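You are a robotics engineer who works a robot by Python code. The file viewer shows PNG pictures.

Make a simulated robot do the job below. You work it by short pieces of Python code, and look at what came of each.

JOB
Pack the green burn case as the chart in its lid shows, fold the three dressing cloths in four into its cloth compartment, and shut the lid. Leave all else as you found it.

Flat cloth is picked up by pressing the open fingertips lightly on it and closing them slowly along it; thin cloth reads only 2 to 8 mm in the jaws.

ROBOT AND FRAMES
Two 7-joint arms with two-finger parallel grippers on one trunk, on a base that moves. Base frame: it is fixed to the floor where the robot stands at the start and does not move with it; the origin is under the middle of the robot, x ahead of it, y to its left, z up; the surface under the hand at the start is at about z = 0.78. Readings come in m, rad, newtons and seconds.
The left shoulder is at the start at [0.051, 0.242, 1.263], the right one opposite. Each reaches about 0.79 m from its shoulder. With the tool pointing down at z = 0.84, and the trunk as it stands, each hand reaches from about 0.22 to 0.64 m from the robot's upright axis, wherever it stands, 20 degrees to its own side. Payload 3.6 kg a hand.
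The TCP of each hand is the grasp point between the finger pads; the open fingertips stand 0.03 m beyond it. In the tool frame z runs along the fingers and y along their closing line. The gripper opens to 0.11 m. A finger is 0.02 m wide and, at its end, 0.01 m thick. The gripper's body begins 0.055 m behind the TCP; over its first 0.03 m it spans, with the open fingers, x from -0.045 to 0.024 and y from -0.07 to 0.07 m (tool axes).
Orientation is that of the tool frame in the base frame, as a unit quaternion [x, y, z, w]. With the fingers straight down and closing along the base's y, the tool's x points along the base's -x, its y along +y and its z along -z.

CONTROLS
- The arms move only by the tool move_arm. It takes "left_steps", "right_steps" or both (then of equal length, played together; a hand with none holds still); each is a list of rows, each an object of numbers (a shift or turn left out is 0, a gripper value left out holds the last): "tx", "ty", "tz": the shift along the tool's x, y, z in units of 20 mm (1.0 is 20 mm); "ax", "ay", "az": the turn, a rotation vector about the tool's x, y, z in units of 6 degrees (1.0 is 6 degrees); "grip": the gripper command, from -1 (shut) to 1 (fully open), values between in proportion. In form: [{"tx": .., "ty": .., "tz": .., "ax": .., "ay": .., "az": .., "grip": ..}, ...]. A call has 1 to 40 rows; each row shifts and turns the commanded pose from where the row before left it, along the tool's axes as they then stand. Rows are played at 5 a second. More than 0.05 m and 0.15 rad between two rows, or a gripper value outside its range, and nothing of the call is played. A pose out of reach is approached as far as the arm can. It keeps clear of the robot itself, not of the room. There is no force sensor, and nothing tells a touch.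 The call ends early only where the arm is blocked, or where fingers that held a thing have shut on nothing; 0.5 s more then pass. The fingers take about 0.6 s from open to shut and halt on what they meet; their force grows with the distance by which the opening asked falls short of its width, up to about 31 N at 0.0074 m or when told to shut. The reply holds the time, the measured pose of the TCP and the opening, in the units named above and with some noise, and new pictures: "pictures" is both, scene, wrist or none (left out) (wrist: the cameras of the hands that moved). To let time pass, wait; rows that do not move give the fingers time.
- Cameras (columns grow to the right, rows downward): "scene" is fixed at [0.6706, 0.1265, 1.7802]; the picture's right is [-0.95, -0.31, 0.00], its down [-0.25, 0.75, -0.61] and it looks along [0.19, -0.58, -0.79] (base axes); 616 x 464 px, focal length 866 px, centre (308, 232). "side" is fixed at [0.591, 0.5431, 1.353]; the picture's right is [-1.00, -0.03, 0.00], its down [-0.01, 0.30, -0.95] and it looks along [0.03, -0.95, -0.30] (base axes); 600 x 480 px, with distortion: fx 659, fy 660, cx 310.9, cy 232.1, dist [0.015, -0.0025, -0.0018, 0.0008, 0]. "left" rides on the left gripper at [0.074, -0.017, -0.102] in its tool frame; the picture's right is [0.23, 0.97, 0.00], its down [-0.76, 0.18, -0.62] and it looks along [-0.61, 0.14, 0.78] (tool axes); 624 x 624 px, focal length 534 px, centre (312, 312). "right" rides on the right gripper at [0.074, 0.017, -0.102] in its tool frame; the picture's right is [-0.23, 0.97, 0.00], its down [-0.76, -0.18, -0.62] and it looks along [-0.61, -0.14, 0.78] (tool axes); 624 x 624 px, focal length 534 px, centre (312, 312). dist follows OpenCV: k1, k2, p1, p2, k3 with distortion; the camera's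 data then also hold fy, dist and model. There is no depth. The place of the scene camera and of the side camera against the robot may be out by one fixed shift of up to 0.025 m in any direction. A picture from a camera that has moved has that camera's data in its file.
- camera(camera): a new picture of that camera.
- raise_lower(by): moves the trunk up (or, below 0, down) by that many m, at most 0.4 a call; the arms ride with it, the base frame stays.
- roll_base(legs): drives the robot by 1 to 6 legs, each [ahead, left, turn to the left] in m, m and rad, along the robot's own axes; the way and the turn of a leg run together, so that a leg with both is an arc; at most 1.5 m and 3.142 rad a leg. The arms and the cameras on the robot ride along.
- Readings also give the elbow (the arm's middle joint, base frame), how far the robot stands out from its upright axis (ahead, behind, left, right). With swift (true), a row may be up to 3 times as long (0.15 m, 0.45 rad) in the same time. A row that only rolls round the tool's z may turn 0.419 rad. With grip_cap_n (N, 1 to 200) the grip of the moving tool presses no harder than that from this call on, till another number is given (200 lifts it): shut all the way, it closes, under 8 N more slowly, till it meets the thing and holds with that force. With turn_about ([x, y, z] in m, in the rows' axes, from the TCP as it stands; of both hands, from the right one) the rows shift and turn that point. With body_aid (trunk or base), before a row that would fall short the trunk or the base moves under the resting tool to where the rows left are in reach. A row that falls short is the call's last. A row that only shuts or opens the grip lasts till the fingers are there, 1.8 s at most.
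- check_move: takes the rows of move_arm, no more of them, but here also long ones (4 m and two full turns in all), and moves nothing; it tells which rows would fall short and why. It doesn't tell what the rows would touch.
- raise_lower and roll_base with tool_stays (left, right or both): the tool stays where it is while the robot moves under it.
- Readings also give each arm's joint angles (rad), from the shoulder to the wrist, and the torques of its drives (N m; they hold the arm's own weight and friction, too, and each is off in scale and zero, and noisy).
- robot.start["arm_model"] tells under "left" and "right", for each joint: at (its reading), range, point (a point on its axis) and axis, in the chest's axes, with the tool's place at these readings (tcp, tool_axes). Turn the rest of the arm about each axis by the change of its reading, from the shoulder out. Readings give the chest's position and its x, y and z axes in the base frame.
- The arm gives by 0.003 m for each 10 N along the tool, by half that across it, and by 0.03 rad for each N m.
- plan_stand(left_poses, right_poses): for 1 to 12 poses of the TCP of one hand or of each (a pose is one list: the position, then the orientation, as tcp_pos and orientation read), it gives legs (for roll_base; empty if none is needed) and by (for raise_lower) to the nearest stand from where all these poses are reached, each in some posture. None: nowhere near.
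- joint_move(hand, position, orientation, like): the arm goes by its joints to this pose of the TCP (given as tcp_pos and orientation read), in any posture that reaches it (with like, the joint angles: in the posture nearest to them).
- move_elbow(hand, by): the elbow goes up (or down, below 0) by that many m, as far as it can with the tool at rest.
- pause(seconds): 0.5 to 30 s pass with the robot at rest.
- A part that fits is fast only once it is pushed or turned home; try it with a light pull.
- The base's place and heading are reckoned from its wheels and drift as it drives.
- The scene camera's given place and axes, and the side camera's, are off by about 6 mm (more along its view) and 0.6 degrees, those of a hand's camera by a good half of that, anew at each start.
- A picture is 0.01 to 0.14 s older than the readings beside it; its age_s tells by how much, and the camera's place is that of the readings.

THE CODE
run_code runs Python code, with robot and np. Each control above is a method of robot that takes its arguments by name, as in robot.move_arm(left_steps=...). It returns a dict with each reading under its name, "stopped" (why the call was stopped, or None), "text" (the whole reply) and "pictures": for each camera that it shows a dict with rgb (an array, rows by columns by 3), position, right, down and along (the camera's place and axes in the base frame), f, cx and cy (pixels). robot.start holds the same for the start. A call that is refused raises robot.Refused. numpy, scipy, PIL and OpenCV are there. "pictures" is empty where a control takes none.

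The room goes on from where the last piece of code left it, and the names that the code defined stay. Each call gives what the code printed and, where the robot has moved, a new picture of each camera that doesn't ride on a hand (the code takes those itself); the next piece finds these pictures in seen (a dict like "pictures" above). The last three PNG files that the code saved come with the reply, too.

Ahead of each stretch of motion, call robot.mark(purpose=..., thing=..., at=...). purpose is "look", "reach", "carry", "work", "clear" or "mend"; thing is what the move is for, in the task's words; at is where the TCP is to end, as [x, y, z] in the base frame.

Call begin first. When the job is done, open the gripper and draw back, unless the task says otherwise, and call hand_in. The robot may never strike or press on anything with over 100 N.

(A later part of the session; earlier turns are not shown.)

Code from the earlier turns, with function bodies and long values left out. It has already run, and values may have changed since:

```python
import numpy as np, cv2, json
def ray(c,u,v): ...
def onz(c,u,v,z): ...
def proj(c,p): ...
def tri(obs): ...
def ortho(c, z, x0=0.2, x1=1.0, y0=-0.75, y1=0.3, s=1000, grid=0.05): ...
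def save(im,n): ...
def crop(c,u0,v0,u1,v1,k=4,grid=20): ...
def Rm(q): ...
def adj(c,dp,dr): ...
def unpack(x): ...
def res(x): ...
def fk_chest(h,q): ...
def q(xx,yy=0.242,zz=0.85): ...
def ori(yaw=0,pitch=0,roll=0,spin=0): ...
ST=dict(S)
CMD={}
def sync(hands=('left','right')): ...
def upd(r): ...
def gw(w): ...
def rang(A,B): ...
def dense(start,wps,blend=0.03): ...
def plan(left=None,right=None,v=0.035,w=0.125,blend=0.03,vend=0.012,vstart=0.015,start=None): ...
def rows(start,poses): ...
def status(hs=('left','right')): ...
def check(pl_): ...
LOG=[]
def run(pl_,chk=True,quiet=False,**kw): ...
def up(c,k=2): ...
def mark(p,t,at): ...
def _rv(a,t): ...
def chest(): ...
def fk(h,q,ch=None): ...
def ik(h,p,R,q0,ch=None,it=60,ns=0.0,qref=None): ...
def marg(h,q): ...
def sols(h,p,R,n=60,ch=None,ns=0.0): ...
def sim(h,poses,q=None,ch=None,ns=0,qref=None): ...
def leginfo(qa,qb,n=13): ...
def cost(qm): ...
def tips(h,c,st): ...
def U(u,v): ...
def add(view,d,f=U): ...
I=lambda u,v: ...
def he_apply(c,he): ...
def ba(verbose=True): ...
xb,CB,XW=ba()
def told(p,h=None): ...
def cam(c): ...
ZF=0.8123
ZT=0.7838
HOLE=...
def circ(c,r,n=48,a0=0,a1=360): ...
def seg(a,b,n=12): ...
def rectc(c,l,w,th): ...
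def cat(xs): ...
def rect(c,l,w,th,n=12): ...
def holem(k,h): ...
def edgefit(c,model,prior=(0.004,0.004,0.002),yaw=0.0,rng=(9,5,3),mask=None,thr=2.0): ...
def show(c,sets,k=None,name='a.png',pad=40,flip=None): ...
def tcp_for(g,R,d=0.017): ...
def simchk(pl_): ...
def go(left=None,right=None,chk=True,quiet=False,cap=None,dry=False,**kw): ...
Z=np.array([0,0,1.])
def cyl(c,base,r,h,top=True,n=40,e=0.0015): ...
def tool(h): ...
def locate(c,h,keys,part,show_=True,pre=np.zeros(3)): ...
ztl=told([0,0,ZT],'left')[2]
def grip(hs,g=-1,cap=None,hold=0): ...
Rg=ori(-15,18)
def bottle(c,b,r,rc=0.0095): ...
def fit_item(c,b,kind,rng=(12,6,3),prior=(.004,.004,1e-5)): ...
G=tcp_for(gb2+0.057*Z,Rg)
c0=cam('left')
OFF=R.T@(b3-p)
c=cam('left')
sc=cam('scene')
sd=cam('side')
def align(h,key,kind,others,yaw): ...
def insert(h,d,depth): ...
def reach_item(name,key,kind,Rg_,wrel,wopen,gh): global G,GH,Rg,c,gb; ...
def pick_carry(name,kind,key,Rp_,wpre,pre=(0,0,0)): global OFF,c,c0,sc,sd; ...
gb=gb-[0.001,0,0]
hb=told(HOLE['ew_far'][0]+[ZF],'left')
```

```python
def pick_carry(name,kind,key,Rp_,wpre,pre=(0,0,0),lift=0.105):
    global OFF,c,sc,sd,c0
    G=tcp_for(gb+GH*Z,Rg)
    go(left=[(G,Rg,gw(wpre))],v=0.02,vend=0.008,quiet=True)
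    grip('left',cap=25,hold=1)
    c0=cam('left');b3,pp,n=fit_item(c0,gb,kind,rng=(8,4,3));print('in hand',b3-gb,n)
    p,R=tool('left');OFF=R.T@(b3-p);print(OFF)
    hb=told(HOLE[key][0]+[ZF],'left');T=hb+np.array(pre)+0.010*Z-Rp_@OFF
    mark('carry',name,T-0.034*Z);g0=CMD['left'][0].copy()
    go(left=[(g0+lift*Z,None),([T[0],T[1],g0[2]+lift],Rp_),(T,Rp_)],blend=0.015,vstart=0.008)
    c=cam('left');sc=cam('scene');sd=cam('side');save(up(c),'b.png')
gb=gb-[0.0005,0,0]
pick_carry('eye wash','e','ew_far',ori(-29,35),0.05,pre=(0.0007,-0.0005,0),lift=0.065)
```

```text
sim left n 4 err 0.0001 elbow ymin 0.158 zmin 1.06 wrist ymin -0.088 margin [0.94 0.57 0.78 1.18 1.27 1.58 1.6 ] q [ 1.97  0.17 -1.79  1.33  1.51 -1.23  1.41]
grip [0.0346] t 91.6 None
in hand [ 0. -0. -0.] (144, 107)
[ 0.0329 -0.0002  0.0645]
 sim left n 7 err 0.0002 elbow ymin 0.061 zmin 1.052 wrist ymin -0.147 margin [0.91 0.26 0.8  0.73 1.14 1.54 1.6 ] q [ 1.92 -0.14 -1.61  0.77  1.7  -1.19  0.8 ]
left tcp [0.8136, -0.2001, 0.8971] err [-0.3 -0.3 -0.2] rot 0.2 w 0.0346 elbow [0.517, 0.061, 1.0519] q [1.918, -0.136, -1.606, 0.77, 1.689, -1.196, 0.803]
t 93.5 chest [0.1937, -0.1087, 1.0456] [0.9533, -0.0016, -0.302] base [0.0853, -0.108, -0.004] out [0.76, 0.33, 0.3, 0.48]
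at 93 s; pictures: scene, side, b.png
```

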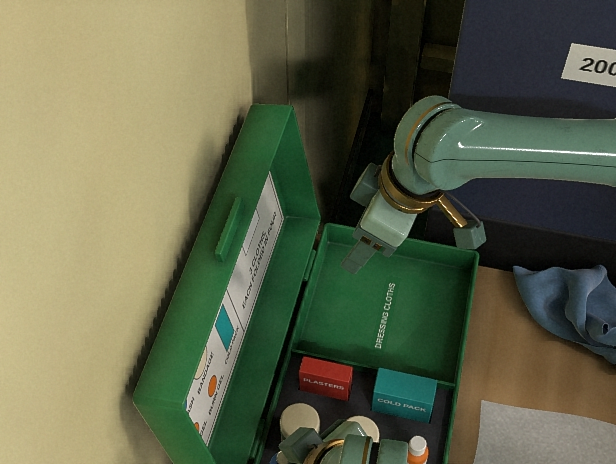

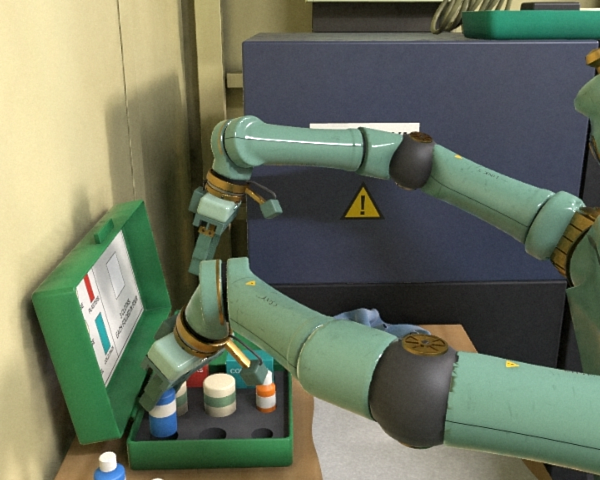

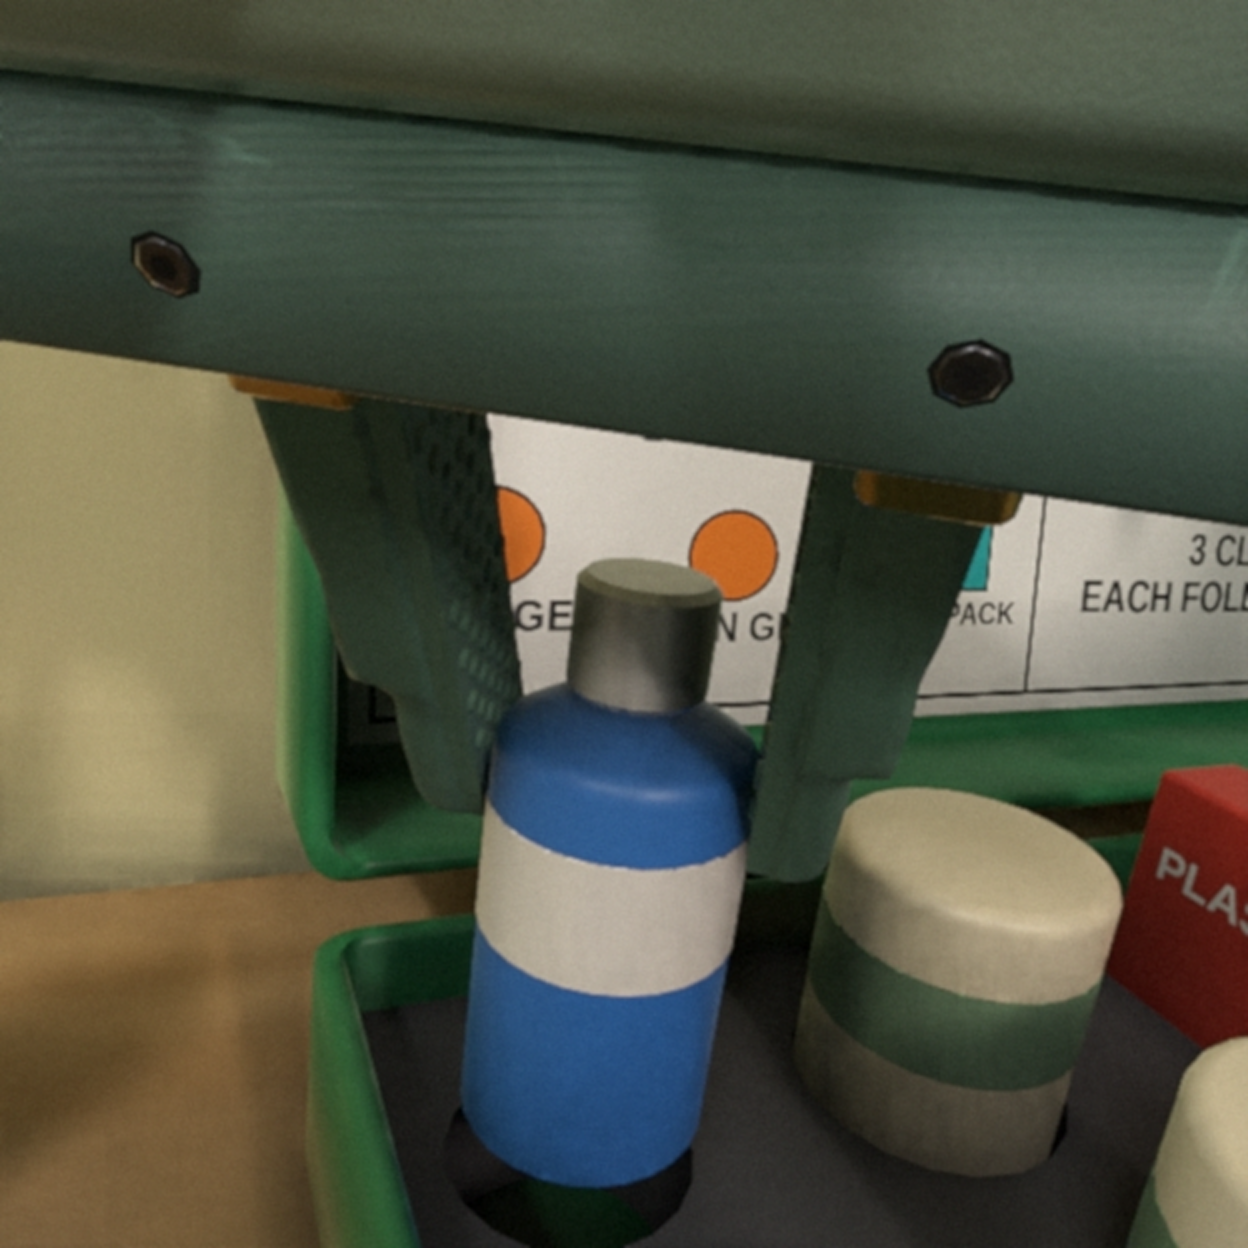

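```python
def align2(h,key,kind,yaw,span=85):
    hb=told(HOLE[key][0]+[ZF],h)
    x1,pp1,n1=edgefit(c,circ(hb,HOLE[key][1],60,180+yaw-span,180+yaw+span),prior=(.004,.004,1e-5),rng=(12,6,3),thr=1.0);hc=hb+x1[:3]
    p,R=tool(h);bot=p+R@OFF;b2,pp2,n2=fit_item(c,bot,kind,rng=(6,3));print('hole',x1,n1,'slip',b2-bot,n2)
    rel=b2-hc;print('hand: item-hole',rel)
    r={'g':0.0138,'e':0.0178,'b':0.0223}[kind];hw=told(HOLE[key][0]+[ZF]);m=cyl(sd,hw+rel,r+0.0004,0.028,top=False)
    x3,pp3,n3=edgefit(sd,(m[0][40:],m[1][40:]),prior=(.004,1e-5,1e-5),rng=(4,2));dx=x3[0]-0.0005;print('side: item-hole x',rel[0]+dx,n3)
    d=bot-c['position'];d=d/d[0];print('combined',rel+d*dx)
    a=show(c,[pp1,pp2,circ([b2[0],b2[1],hc[2]],r)[0]],k=3,name=None);b=show(sd,[circ(hw+[0.0005,0,0],HOLE[key][1])[0],pp3],k=10,pad=14,name=None)
    H=max(a.shape[0],b.shape[0]);save(np.hstack([np.pad(i,((0,H-i.shape[0]),(0,0),(0,0))) for i in(a,b)]),'a.png')
    return rel+d*dx
rel=align2('left','ew_far','e',-29)
```

```text
hole [ 0.0009 -0.0002 -0.      0.    ] (42, 38) slip [-0.0005  0.0001 -0.    ] (144, 111)
hand: item-hole [-0.0008 -0.0004  0.0098]
side: item-hole x 0.0005083544340379355 (28, 28)
combined [ 0.0005 -0.0009  0.0086]
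at 93 s; pictures: a.png
```

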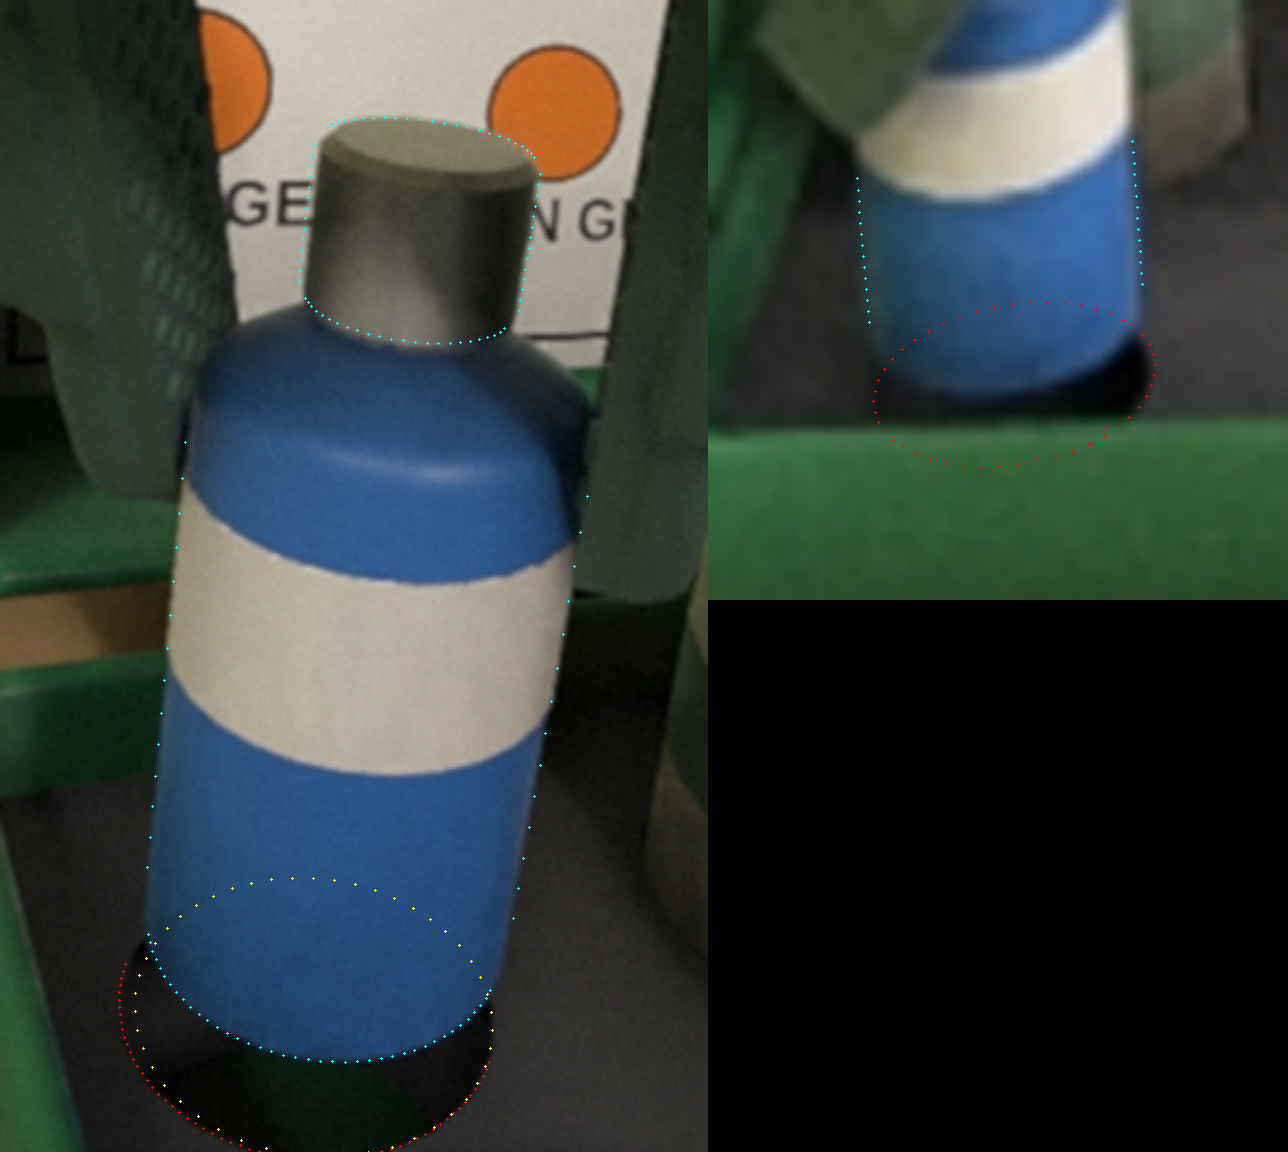

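```python
insert('left',[-0.0002,0.0008],0.0335)
assert np.abs(np.array(ST['left_joint torques'])[0]-LOG[-2]['left_joint torques'][0])<5
reach_item(('eye wash','eye wash'),'ew2','e',ori(-12,33),0.045,0.058,0.058)
```

```text
sim left n 6 err 0.0001 elbow ymin 0.062 zmin 1.034 wrist ymin -0.146 margin [1.06 0.27 0.93 0.74 1.18 1.68 2.2 ] q [ 1.86 -0.13 -1.63  0.77  1.64 -1.13  0.8 ]
left tcp [0.8136, -0.199, 0.864] err [-0.1 -0.   0.2] rot 0.3 w 0.0346 elbow [0.518, 0.0629, 1.0339] q [1.862, -0.133, -1.625, 0.775, 1.628, -1.14, 0.805]
t 95.1 chest [0.1937, -0.1088, 1.0456] [0.9533, -0.0016, -0.302] base [0.0853, -0.108, -0.004] out [0.76, 0.33, 0.3, 0.48]
[24.72, 1.42, 5.82, 0.61, -0.24, 0.26, -0.06] [24.29, 2.01, 5.76, 0.74, -0.26, 0.3, -0.06]
dif 7.967122153209109
grip [0.0445] t 95.6 None
 sim left n 8 err 0.0002 elbow ymin 0.062 zmin 1.04 wrist ymin -0.146 margin [0.98 0.27 0.93 0.73 1.13 1.52 1.98] q [ 1.96  0.04 -1.63  0.83  1.7  -1.3   1.02]
left tcp [0.8497, -0.0886, 0.9094] err [-0.4  0.   0.1] rot 0.1 w 0.0566 elbow [0.5239, 0.1171, 1.0662] q [1.972, 0.044, -1.663, 0.838, 1.717, -1.292, 1.028]
t 97.6 chest [0.194, -0.1088, 1.0451] [0.9531, -0.0016, -0.3027] base [0.0853, -0.108, -0.004] out [0.79, 0.33, 0.3, 0.48]
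fit [-0.0002 -0.0003  0.    ] (94, 85)
at 98 s; pictures: scene, side, b.png, a.png
```

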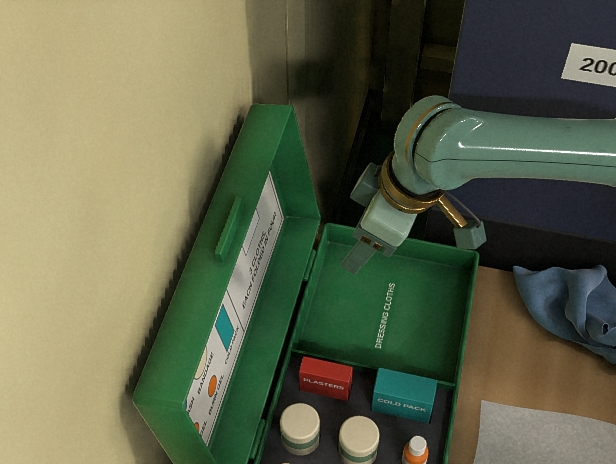

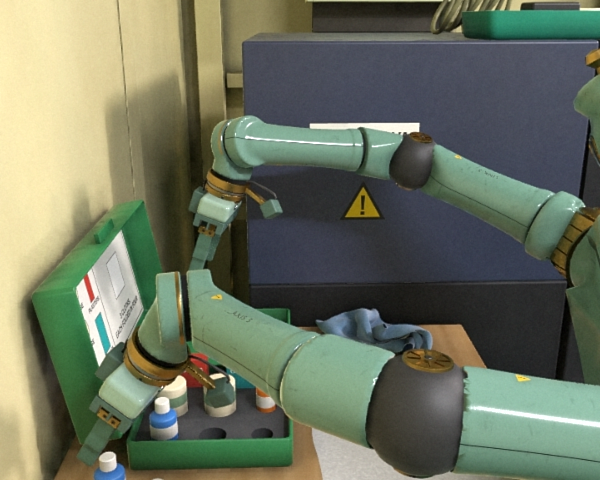

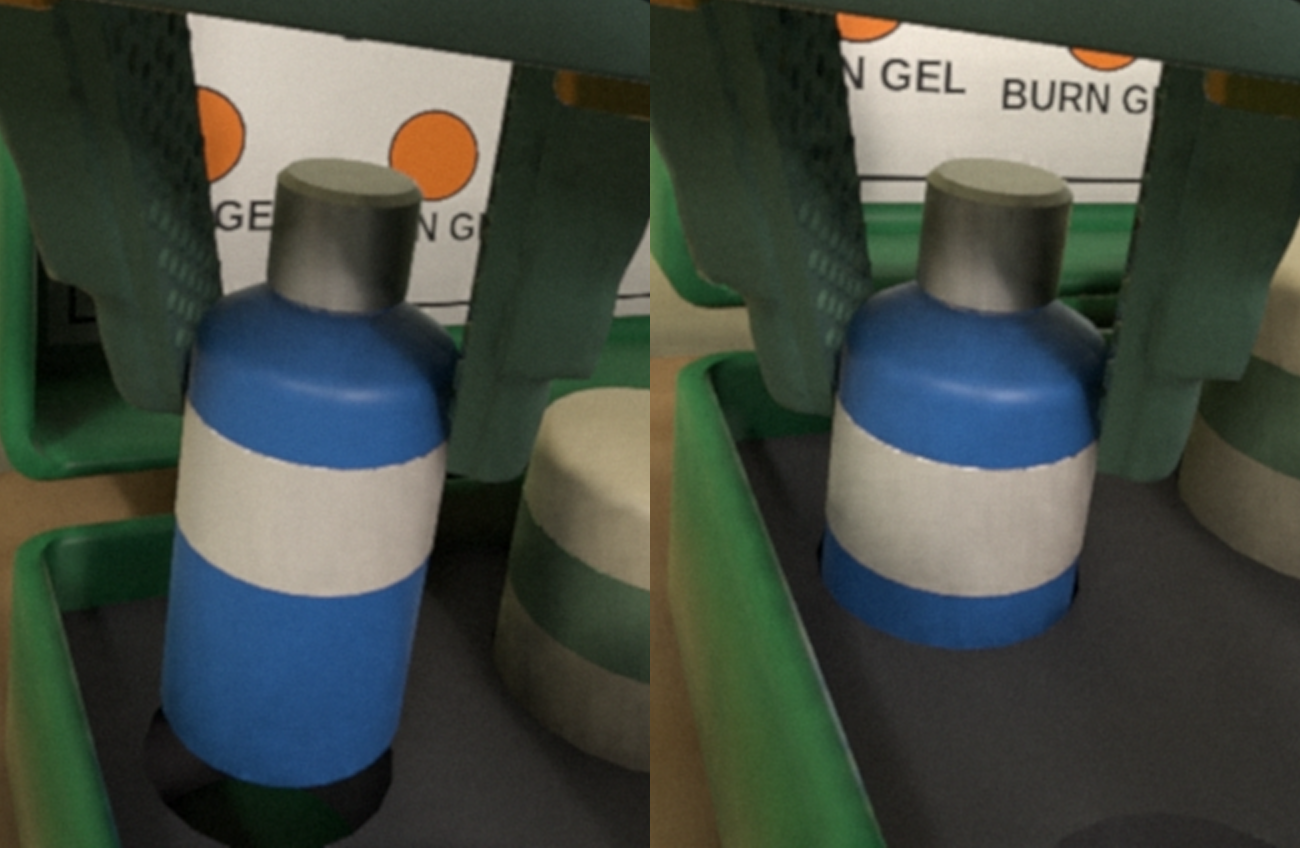

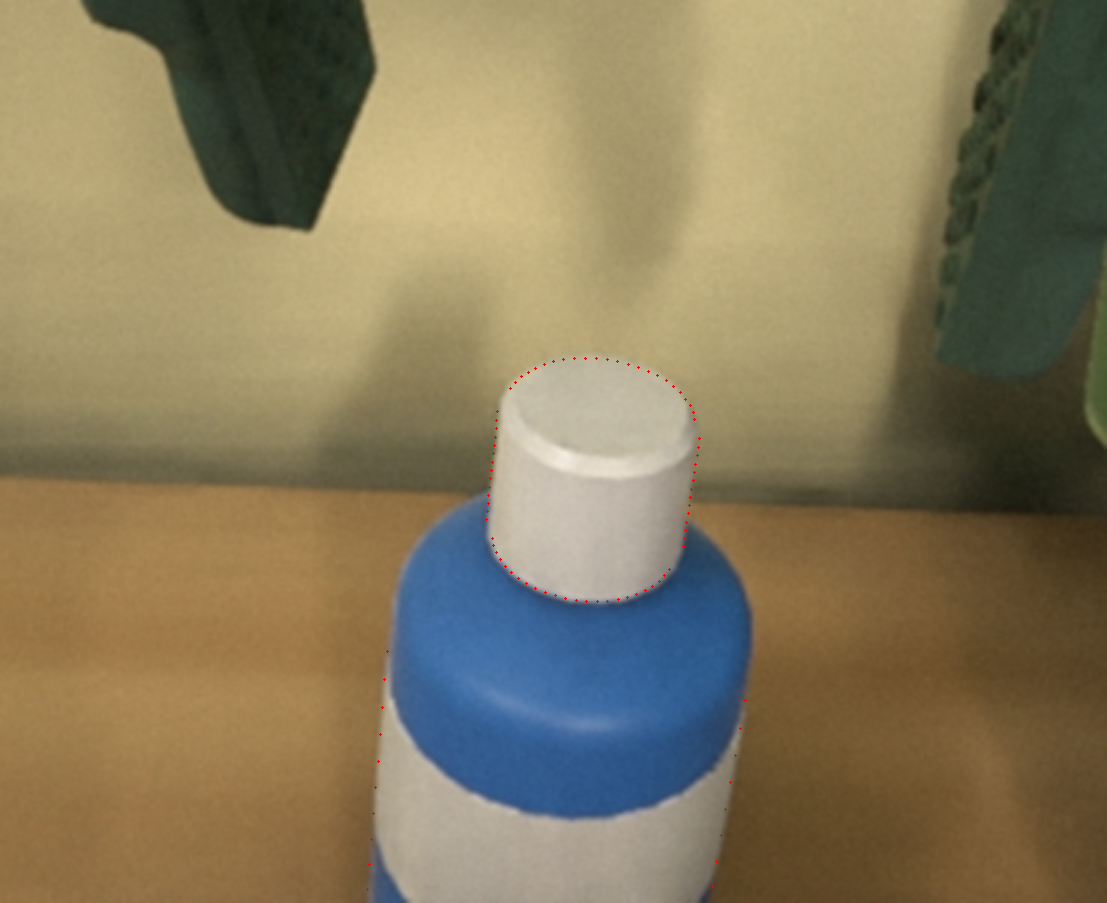

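```python
pick_carry('eye wash','e','ew_mid',ori(-30,33),0.05,pre=(0.0005,0,0),lift=0.097)
rel=align2('left','ew_mid','e',-30)
```

```text
sim left n 4 err 0.0002 elbow ymin 0.116 zmin 1.04 wrist ymin -0.067 margin [1.01 0.44 0.87 0.8  1.16 1.59 1.98] q [ 1.89  0.04 -1.7   0.83  1.64 -1.19  1.02]
grip [0.0346] t 99.7 None
in hand [ 0.0001 -0.0004 -0.    ] (144, 83)
[ 0.0313 -0.0004  0.0655]
 sim left n 11 err 0.0001 elbow ymin 0.102 zmin 1.044 wrist ymin -0.153 margin [0.91 0.4  0.89 0.78 1.08 1.47 1.88] q [ 1.97 -0.   -1.65  1.19  1.66 -1.28  1.12]
STOPPED clock: 101.3
left_tcp_pos: [0.8165, -0.1269, 0.9567]
left_orientation: [0.146, 0.948, -0.042, 0.28]
left_width: 0.0053
left_joint angles: [2.053, 0.038, -1.618, 0.958, 1.782, -1.393, 1.072]
left_joint torques: [23.46, 2.23, 6.44, -0.38, -0.32, 0.1, -0.04]
left_elbow: [0.5211, 0.1151, 1.0918]
right_tcp_pos: [0.7993, -0.4609, 0.9903]
right_orientation: [0.045, 0.984, -0.007, 0.172]
right_width: 0.0597
right_joint angles: [2.264, 0.679, -1.859, 1.049, 2.196, -1.637, 0.93]
right_joint torques: [19.21, -2.04, 6.99, -2.12, 0.23, 0.16, -0.07]
right_elbow: [0.4561, -0.5251, 1.1291]
left joints allow a turn about the tool's z of: [4.014, -1.92]
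trunk travel left (down, up): [-0.158, 0.605]
robot x, y, heading: [0.0853, -0.108, -0.004]
stands out: [0.76, 0.33, 0.3, 0.48]
chest position: [0.194, -0.1085, 1.0449]
chest axes: [[0.953, -0.0016, -0.3029], [0.0017, 1.0, -0.0001], [0.3029, -0.0005, 0.953]]
stopped in row 6 (left hand): the held thing left the tool; the commanded pose is now the measured one
left tcp [0.8165, -0.1269, 0.9567] err [67.9 77.5 59.1] rot 12.5 w 0.0053 elbow [0.5211, 0.1151, 1.0918] q [2.053, 0.038, -1.618, 0.958, 1.782, -1.393, 1.072]
right tcp [0.7993, -0.4609, 0.9903] err [-0.7 -0.9  0.3] rot 0.3 w 0.0597 elbow [0.4561, -0.5251, 1.1291] q [2.264, 0.679, -1.859, 1.049, 2.196, -1.637, 0.93]
t 101.3 chest [0.194, -0.1085, 1.0449] [0.953, -0.0016, -0.3029] base [0.0853, -0.108, -0.004] out [0.76, 0.33, 0.3, 0.48]
Traceback (most recent call last):
  File "code51", line 2, in <module>
    pick_carry('eye wash','e','ew_mid',ori(-30,33),0.05,pre=(0.0005,0,0),lift=0.097)
    ~~~~~~~~~~^^^^^^^^^^^^^^^^^^^^^^^^^^^^^^^^^^^^^^^^^^^^^^^^^^^^^^^^^^^^^^^^^^^^^^
  File "code48", line 11, in pick_carry
    go(left=[(g0+lift*Z,None),([T[0],T[1],g0[2]+lift],Rp_),(T,Rp_)],blend=0.015,vstart=0.008)
    ~~^^^^^^^^^^^^^^^^^^^^^^^^^^^^^^^^^^^^^^^^^^^^^^^^^^^^^^^^^^^^^^^^^^^^^^^^^^^^^^^^^^^^^^^
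  File "code20", line 53, in go
    return run(pl_,chk,quiet,**({'grip_cap_n':cap} if cap else {}))
  File "code8", line 74, in run
    print('STOPPED',r['text']);status();sync(pl_.keys());raise RuntimeError('stopped')
                                                         ^^^^^^^^^^^^^^^^^^^^^^^^^^^^^
RuntimeError: stopped
at 101 s; pictures: scene, side
```

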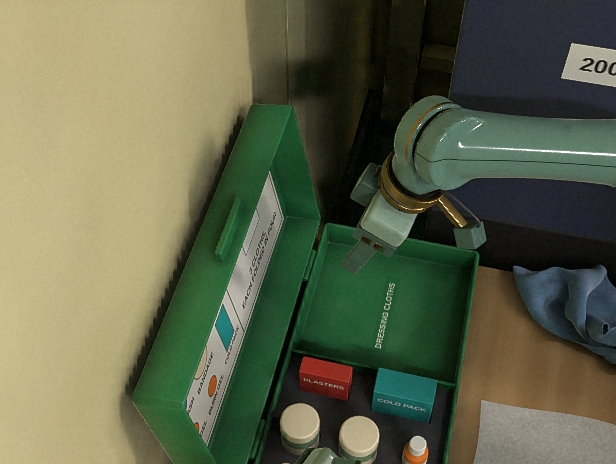

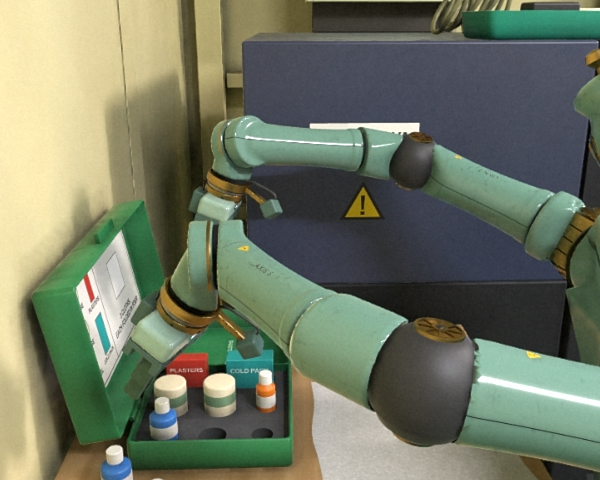

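```python
c=cam('left');sd=cam('side');save(up(c),'a.png');save(crop(sd,70,380,220,480,8,10),'b.png');show(c0,[fit_item(c0,gb,'e',rng=(8,4,3))[1]],k=3,pad=100,name='c.png');
```

```text
at 101 s; pictures: a.png, b.png, c.png
```

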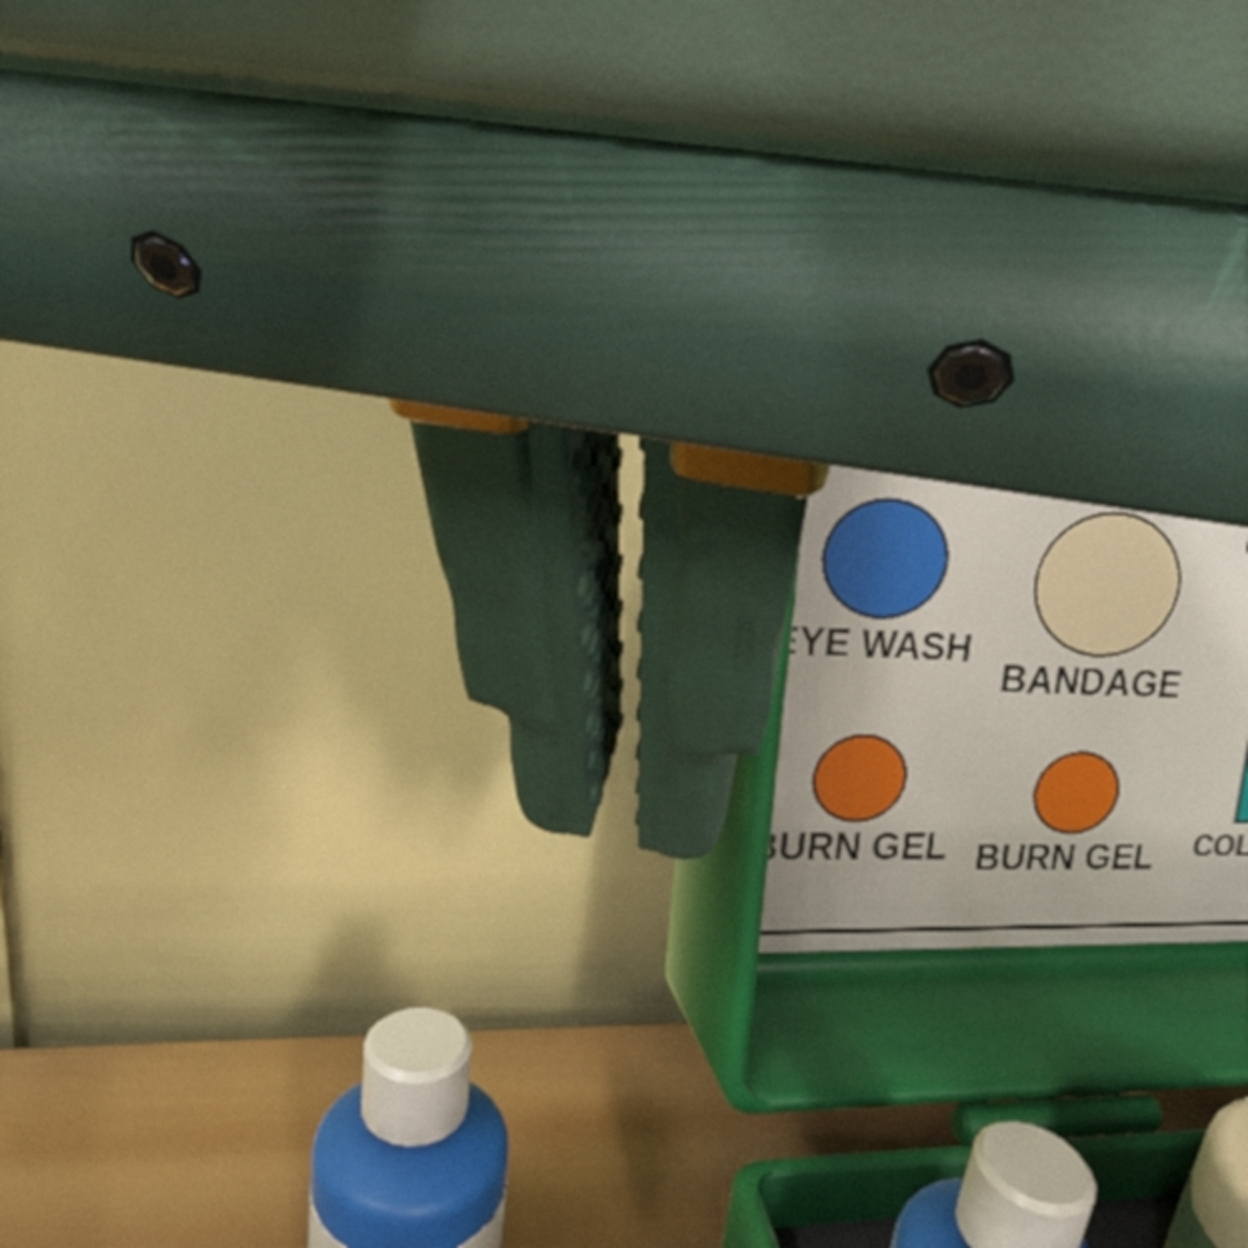

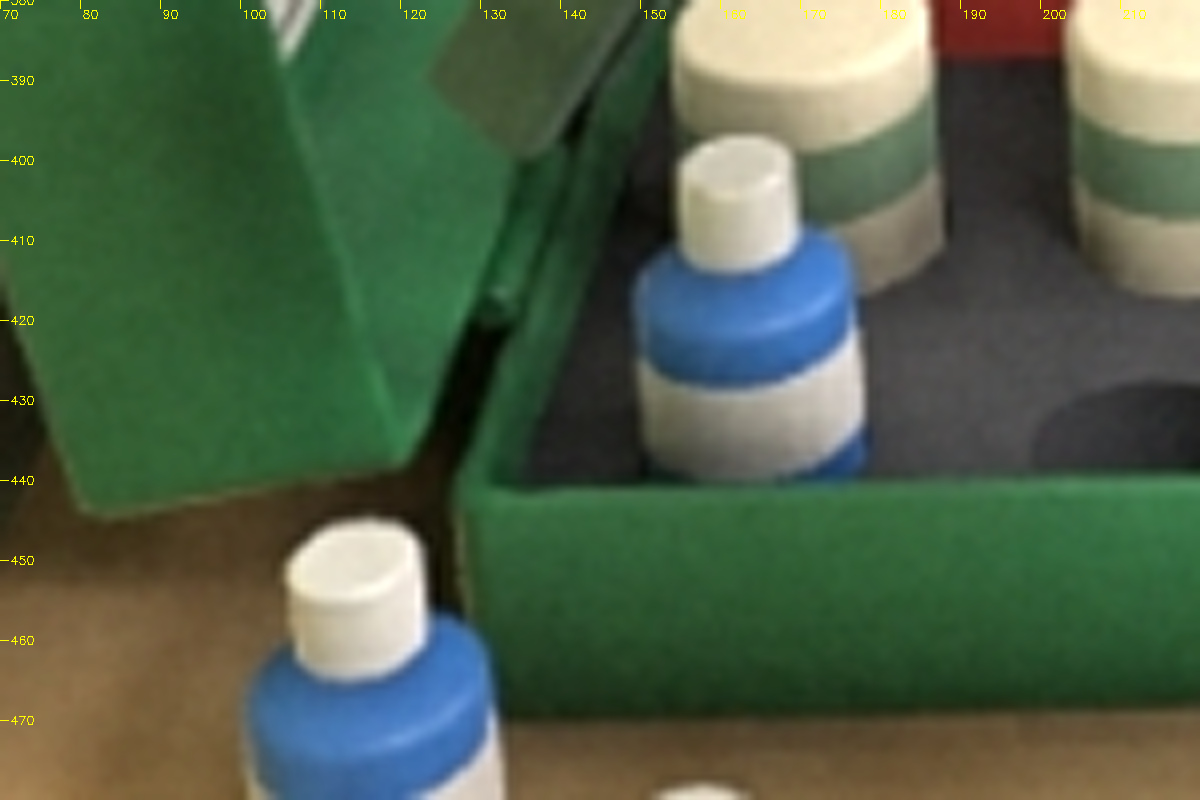

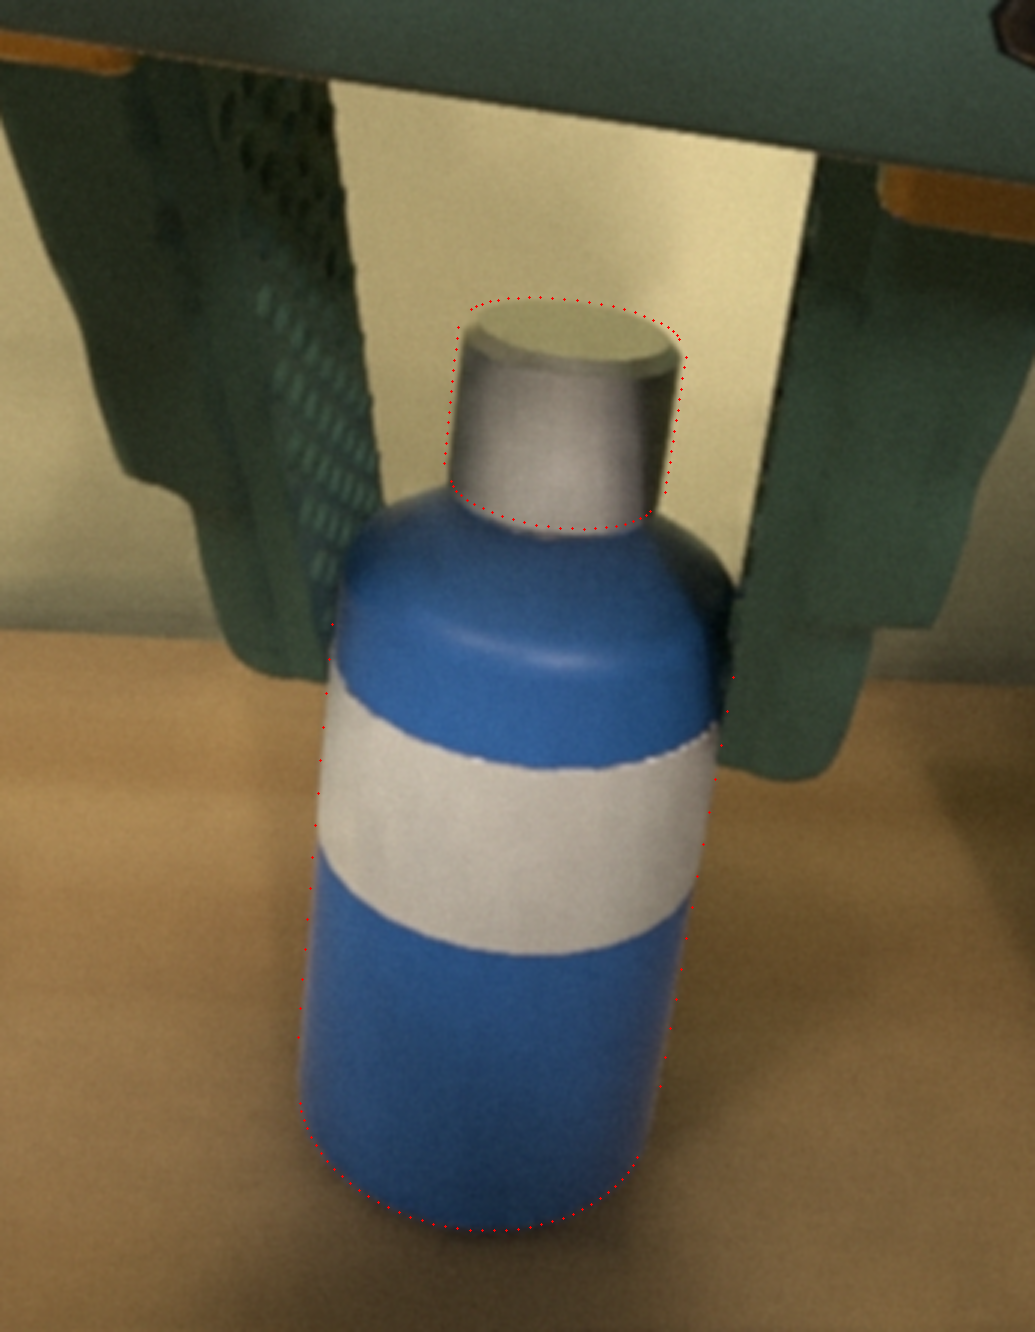

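```python
pt=onz(c,*U(418,1041),ztl+0.0795);print(pt,tri([(c,*U(418,1041)),(sd,114.5,449.8)]))
gb=np.array([pt[0],pt[1],ztl]);Rg=ori(-16,33);GH=0.0575;G=tcp_for(gb+GH*Z,Rg)
mark('mend','eye wash',G)
go(left=[(G+0.05*Z,Rg,gw(0.058))],v=0.02)
c=cam('left');b,pp,n=fit_item(c,gb,'e');print('fit',b-gb,n);assert np.linalg.norm(b-gb)<0.004 and n[1]>60;gb=b
G=tcp_for(gb+GH*Z,Rg)
go(left=[(G,Rg,gw(0.05))],v=0.02,vend=0.008,quiet=True)
grip('left',cap=200,hold=2)
c0=cam('left');b3,pp,n=fit_item(c0,gb,'e',rng=(8,4,3));print('in hand',b3-gb,n)
p,R=tool('left');OFF=R.T@(b3-p);Rp=ori(-30,33)
hb=told(HOLE['ew_mid'][0]+[ZF],'left');T=hb+[0.0005,0,0.010]-Rp@OFF
mark('carry','eye wash',T-0.034*Z);g0=CMD['left'][0].copy()
go(left=[(g0+0.02*Z,None),(g0+0.097*Z,None),([T[0],T[1],g0[2]+0.097],Rp),(T,Rp)],blend=0.015,vstart=0.006,v=[0.007,0.025,0.025,0.025])
c=cam('left');sc=cam('scene');sd=cam('side')
rel=align2('left','ew_mid','e',-30)
```

```text
[ 0.8552 -0.1045  0.8666] (array([ 0.854 , -0.104 ,  0.8653]), [0.0018, 0.0018])
 sim left n 4 err 0.0 elbow ymin 0.112 zmin 1.062 wrist ymin -0.091 margin [0.94 0.43 0.94 0.79 1.1  1.49 1.96] q [ 1.96  0.03 -1.63  0.82  1.72 -1.28  0.95]
left tcp [0.8462, -0.1015, 0.9084] err [-0.1  0.5 -0.4] rot 0.3 w 0.0581 elbow [0.525, 0.1141, 1.0611] q [1.953, 0.031, -1.618, 0.834, 1.702, -1.29, 0.955]
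t 102.6 chest [0.194, -0.1086, 1.0449] [0.953, -0.0017, -0.3029] base [0.0853, -0.108, -0.004] out [0.79, 0.33, 0.3, 0.48]
fit [-0.0001  0.0009 -0.    ] (94, 86)
 sim left n 4 err 0.0001 elbow ymin 0.113 zmin 1.035 wrist ymin -0.073 margin [1.03 0.43 0.91 0.8  1.18 1.59 2.05] q [ 1.87  0.03 -1.65  0.83  1.63 -1.19  0.95]
grip [0.0346] t 104.8 None
in hand [-0.0008 -0.0005 -0.    ] (143, 75)
 sim left n 15 err 0.0 elbow ymin 0.102 zmin 1.037 wrist ymin -0.153 margin [0.92 0.4  0.93 0.76 1.1  1.47 1.88] q [ 1.95 -0.   -1.63  1.18  1.64 -1.3   1.12]
left tcp [0.7492, -0.2051, 0.8973] err [-0.1 -0.6  0.1] rot 0.2 w 0.0346 elbow [0.5229, 0.1029, 1.0652] q [1.967, -0.003, -1.649, 1.185, 1.651, -1.285, 1.126]
t 108.3 chest [0.1938, -0.1089, 1.0453] [0.9532, -0.0016, -0.3023] base [0.0853, -0.108, -0.004] out [0.74, 0.33, 0.3, 0.48]
hole [ 0.0018 -0.0004 -0.      0.    ] (55, 53) slip [-0.0004  0.     -0.    ] (144, 76)
hand: item-hole [-0.0017 -0.      0.0101]
side: item-hole x 0.0006986552424302706 (28, 28)
combined [ 0.0007 -0.001   0.0077]
at 108 s; pictures: scene, side, a.png
```

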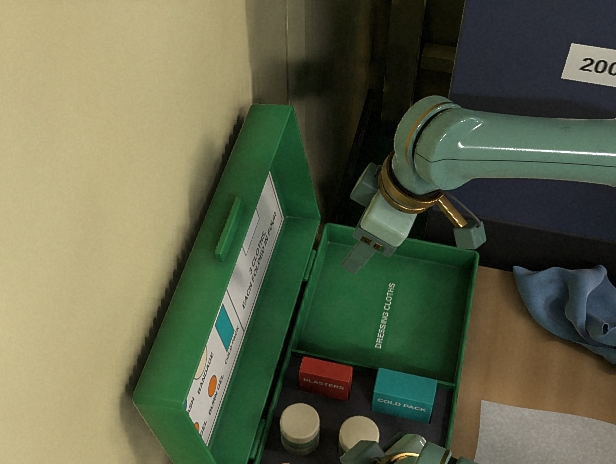

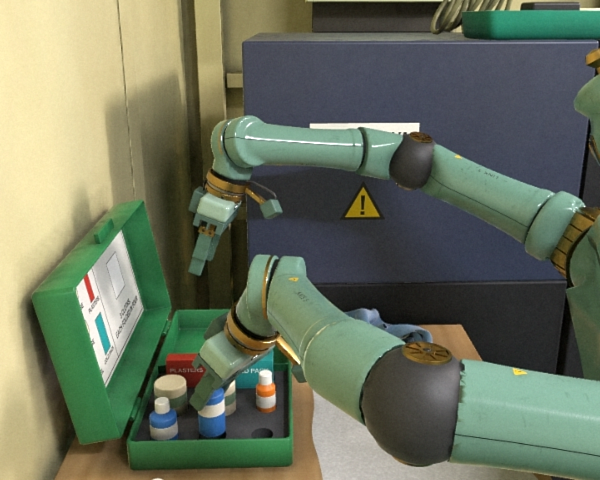

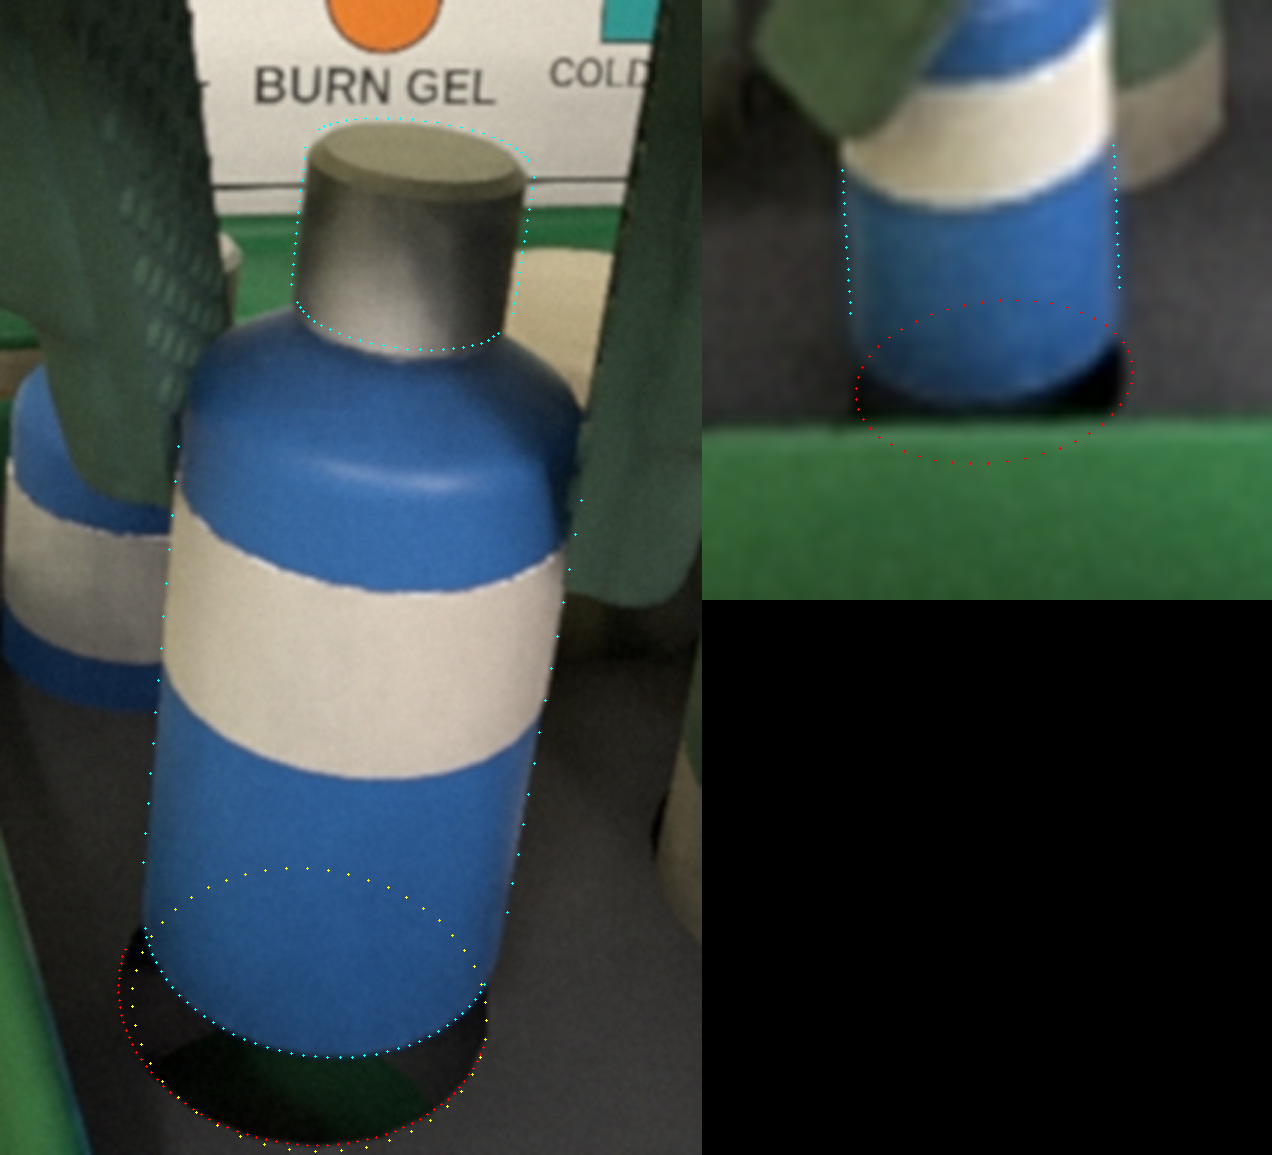

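```python
insert('left',[-0.0005,0.0009],0.0325)
assert np.abs(np.array(ST['left_joint torques'])[0]-LOG[-2]['left_joint torques'][0])<5
reach_item(('eye wash','burn gel'),'gel2','g',ori(-18,20),0.045,0.052,0.057)
```

```text
sim left n 6 err 0.0001 elbow ymin 0.103 zmin 1.047 wrist ymin -0.152 margin [1.01 0.4  0.89 1.15 1.22 1.59 1.88] q [ 1.91  0.   -1.68  1.19  1.58 -1.23  1.13]
left tcp [0.7485, -0.204, 0.8644] err [-0.3 -0.4 -0.3] rot 0.2 w 0.0346 elbow [0.5242, 0.103, 1.0472] q [1.909, -0.002, -1.676, 1.194, 1.578, -1.237, 1.138]
t 109.7 chest [0.1939, -0.1088, 1.0453] [0.9532, -0.0016, -0.3024] base [0.0853, -0.108, -0.004] out [0.74, 0.33, 0.3, 0.48]
[23.83, 1.82, 8.82, 1.17, -0.22, 0.07, -0.05] [23.24, 3.18, 8.32, 0.39, -0.32, 0.08, -0.02]
dif 9.553954451345755
grip [0.0445] t 110.3 None
 sim left n 9 err 0.0002 elbow ymin 0.104 zmin 1.054 wrist ymin -0.152 margin [0.92 0.4  0.91 1.11 0.88 1.29 1.88] q [ 2.01  0.26 -1.64  1.15  1.96 -1.55  1.06]
left tcp [0.7838, -0.0432, 0.91] err [-0.3  0.3 -0. ] rot 0.1 w 0.0517 elbow [0.5191, 0.1839, 1.081] q [2.023, 0.257, -1.655, 1.159, 1.972, -1.541, 1.061]
t 112.5 chest [0.194, -0.1087, 1.0447] [0.953, -0.0017, -0.3031] base [0.0853, -0.108, -0.004] out [0.74, 0.33, 0.36, 0.48]
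fit [-0.0004 -0.0002  0.    ] (116, 112)
at 113 s; pictures: scene, side, b.png, a.png
```

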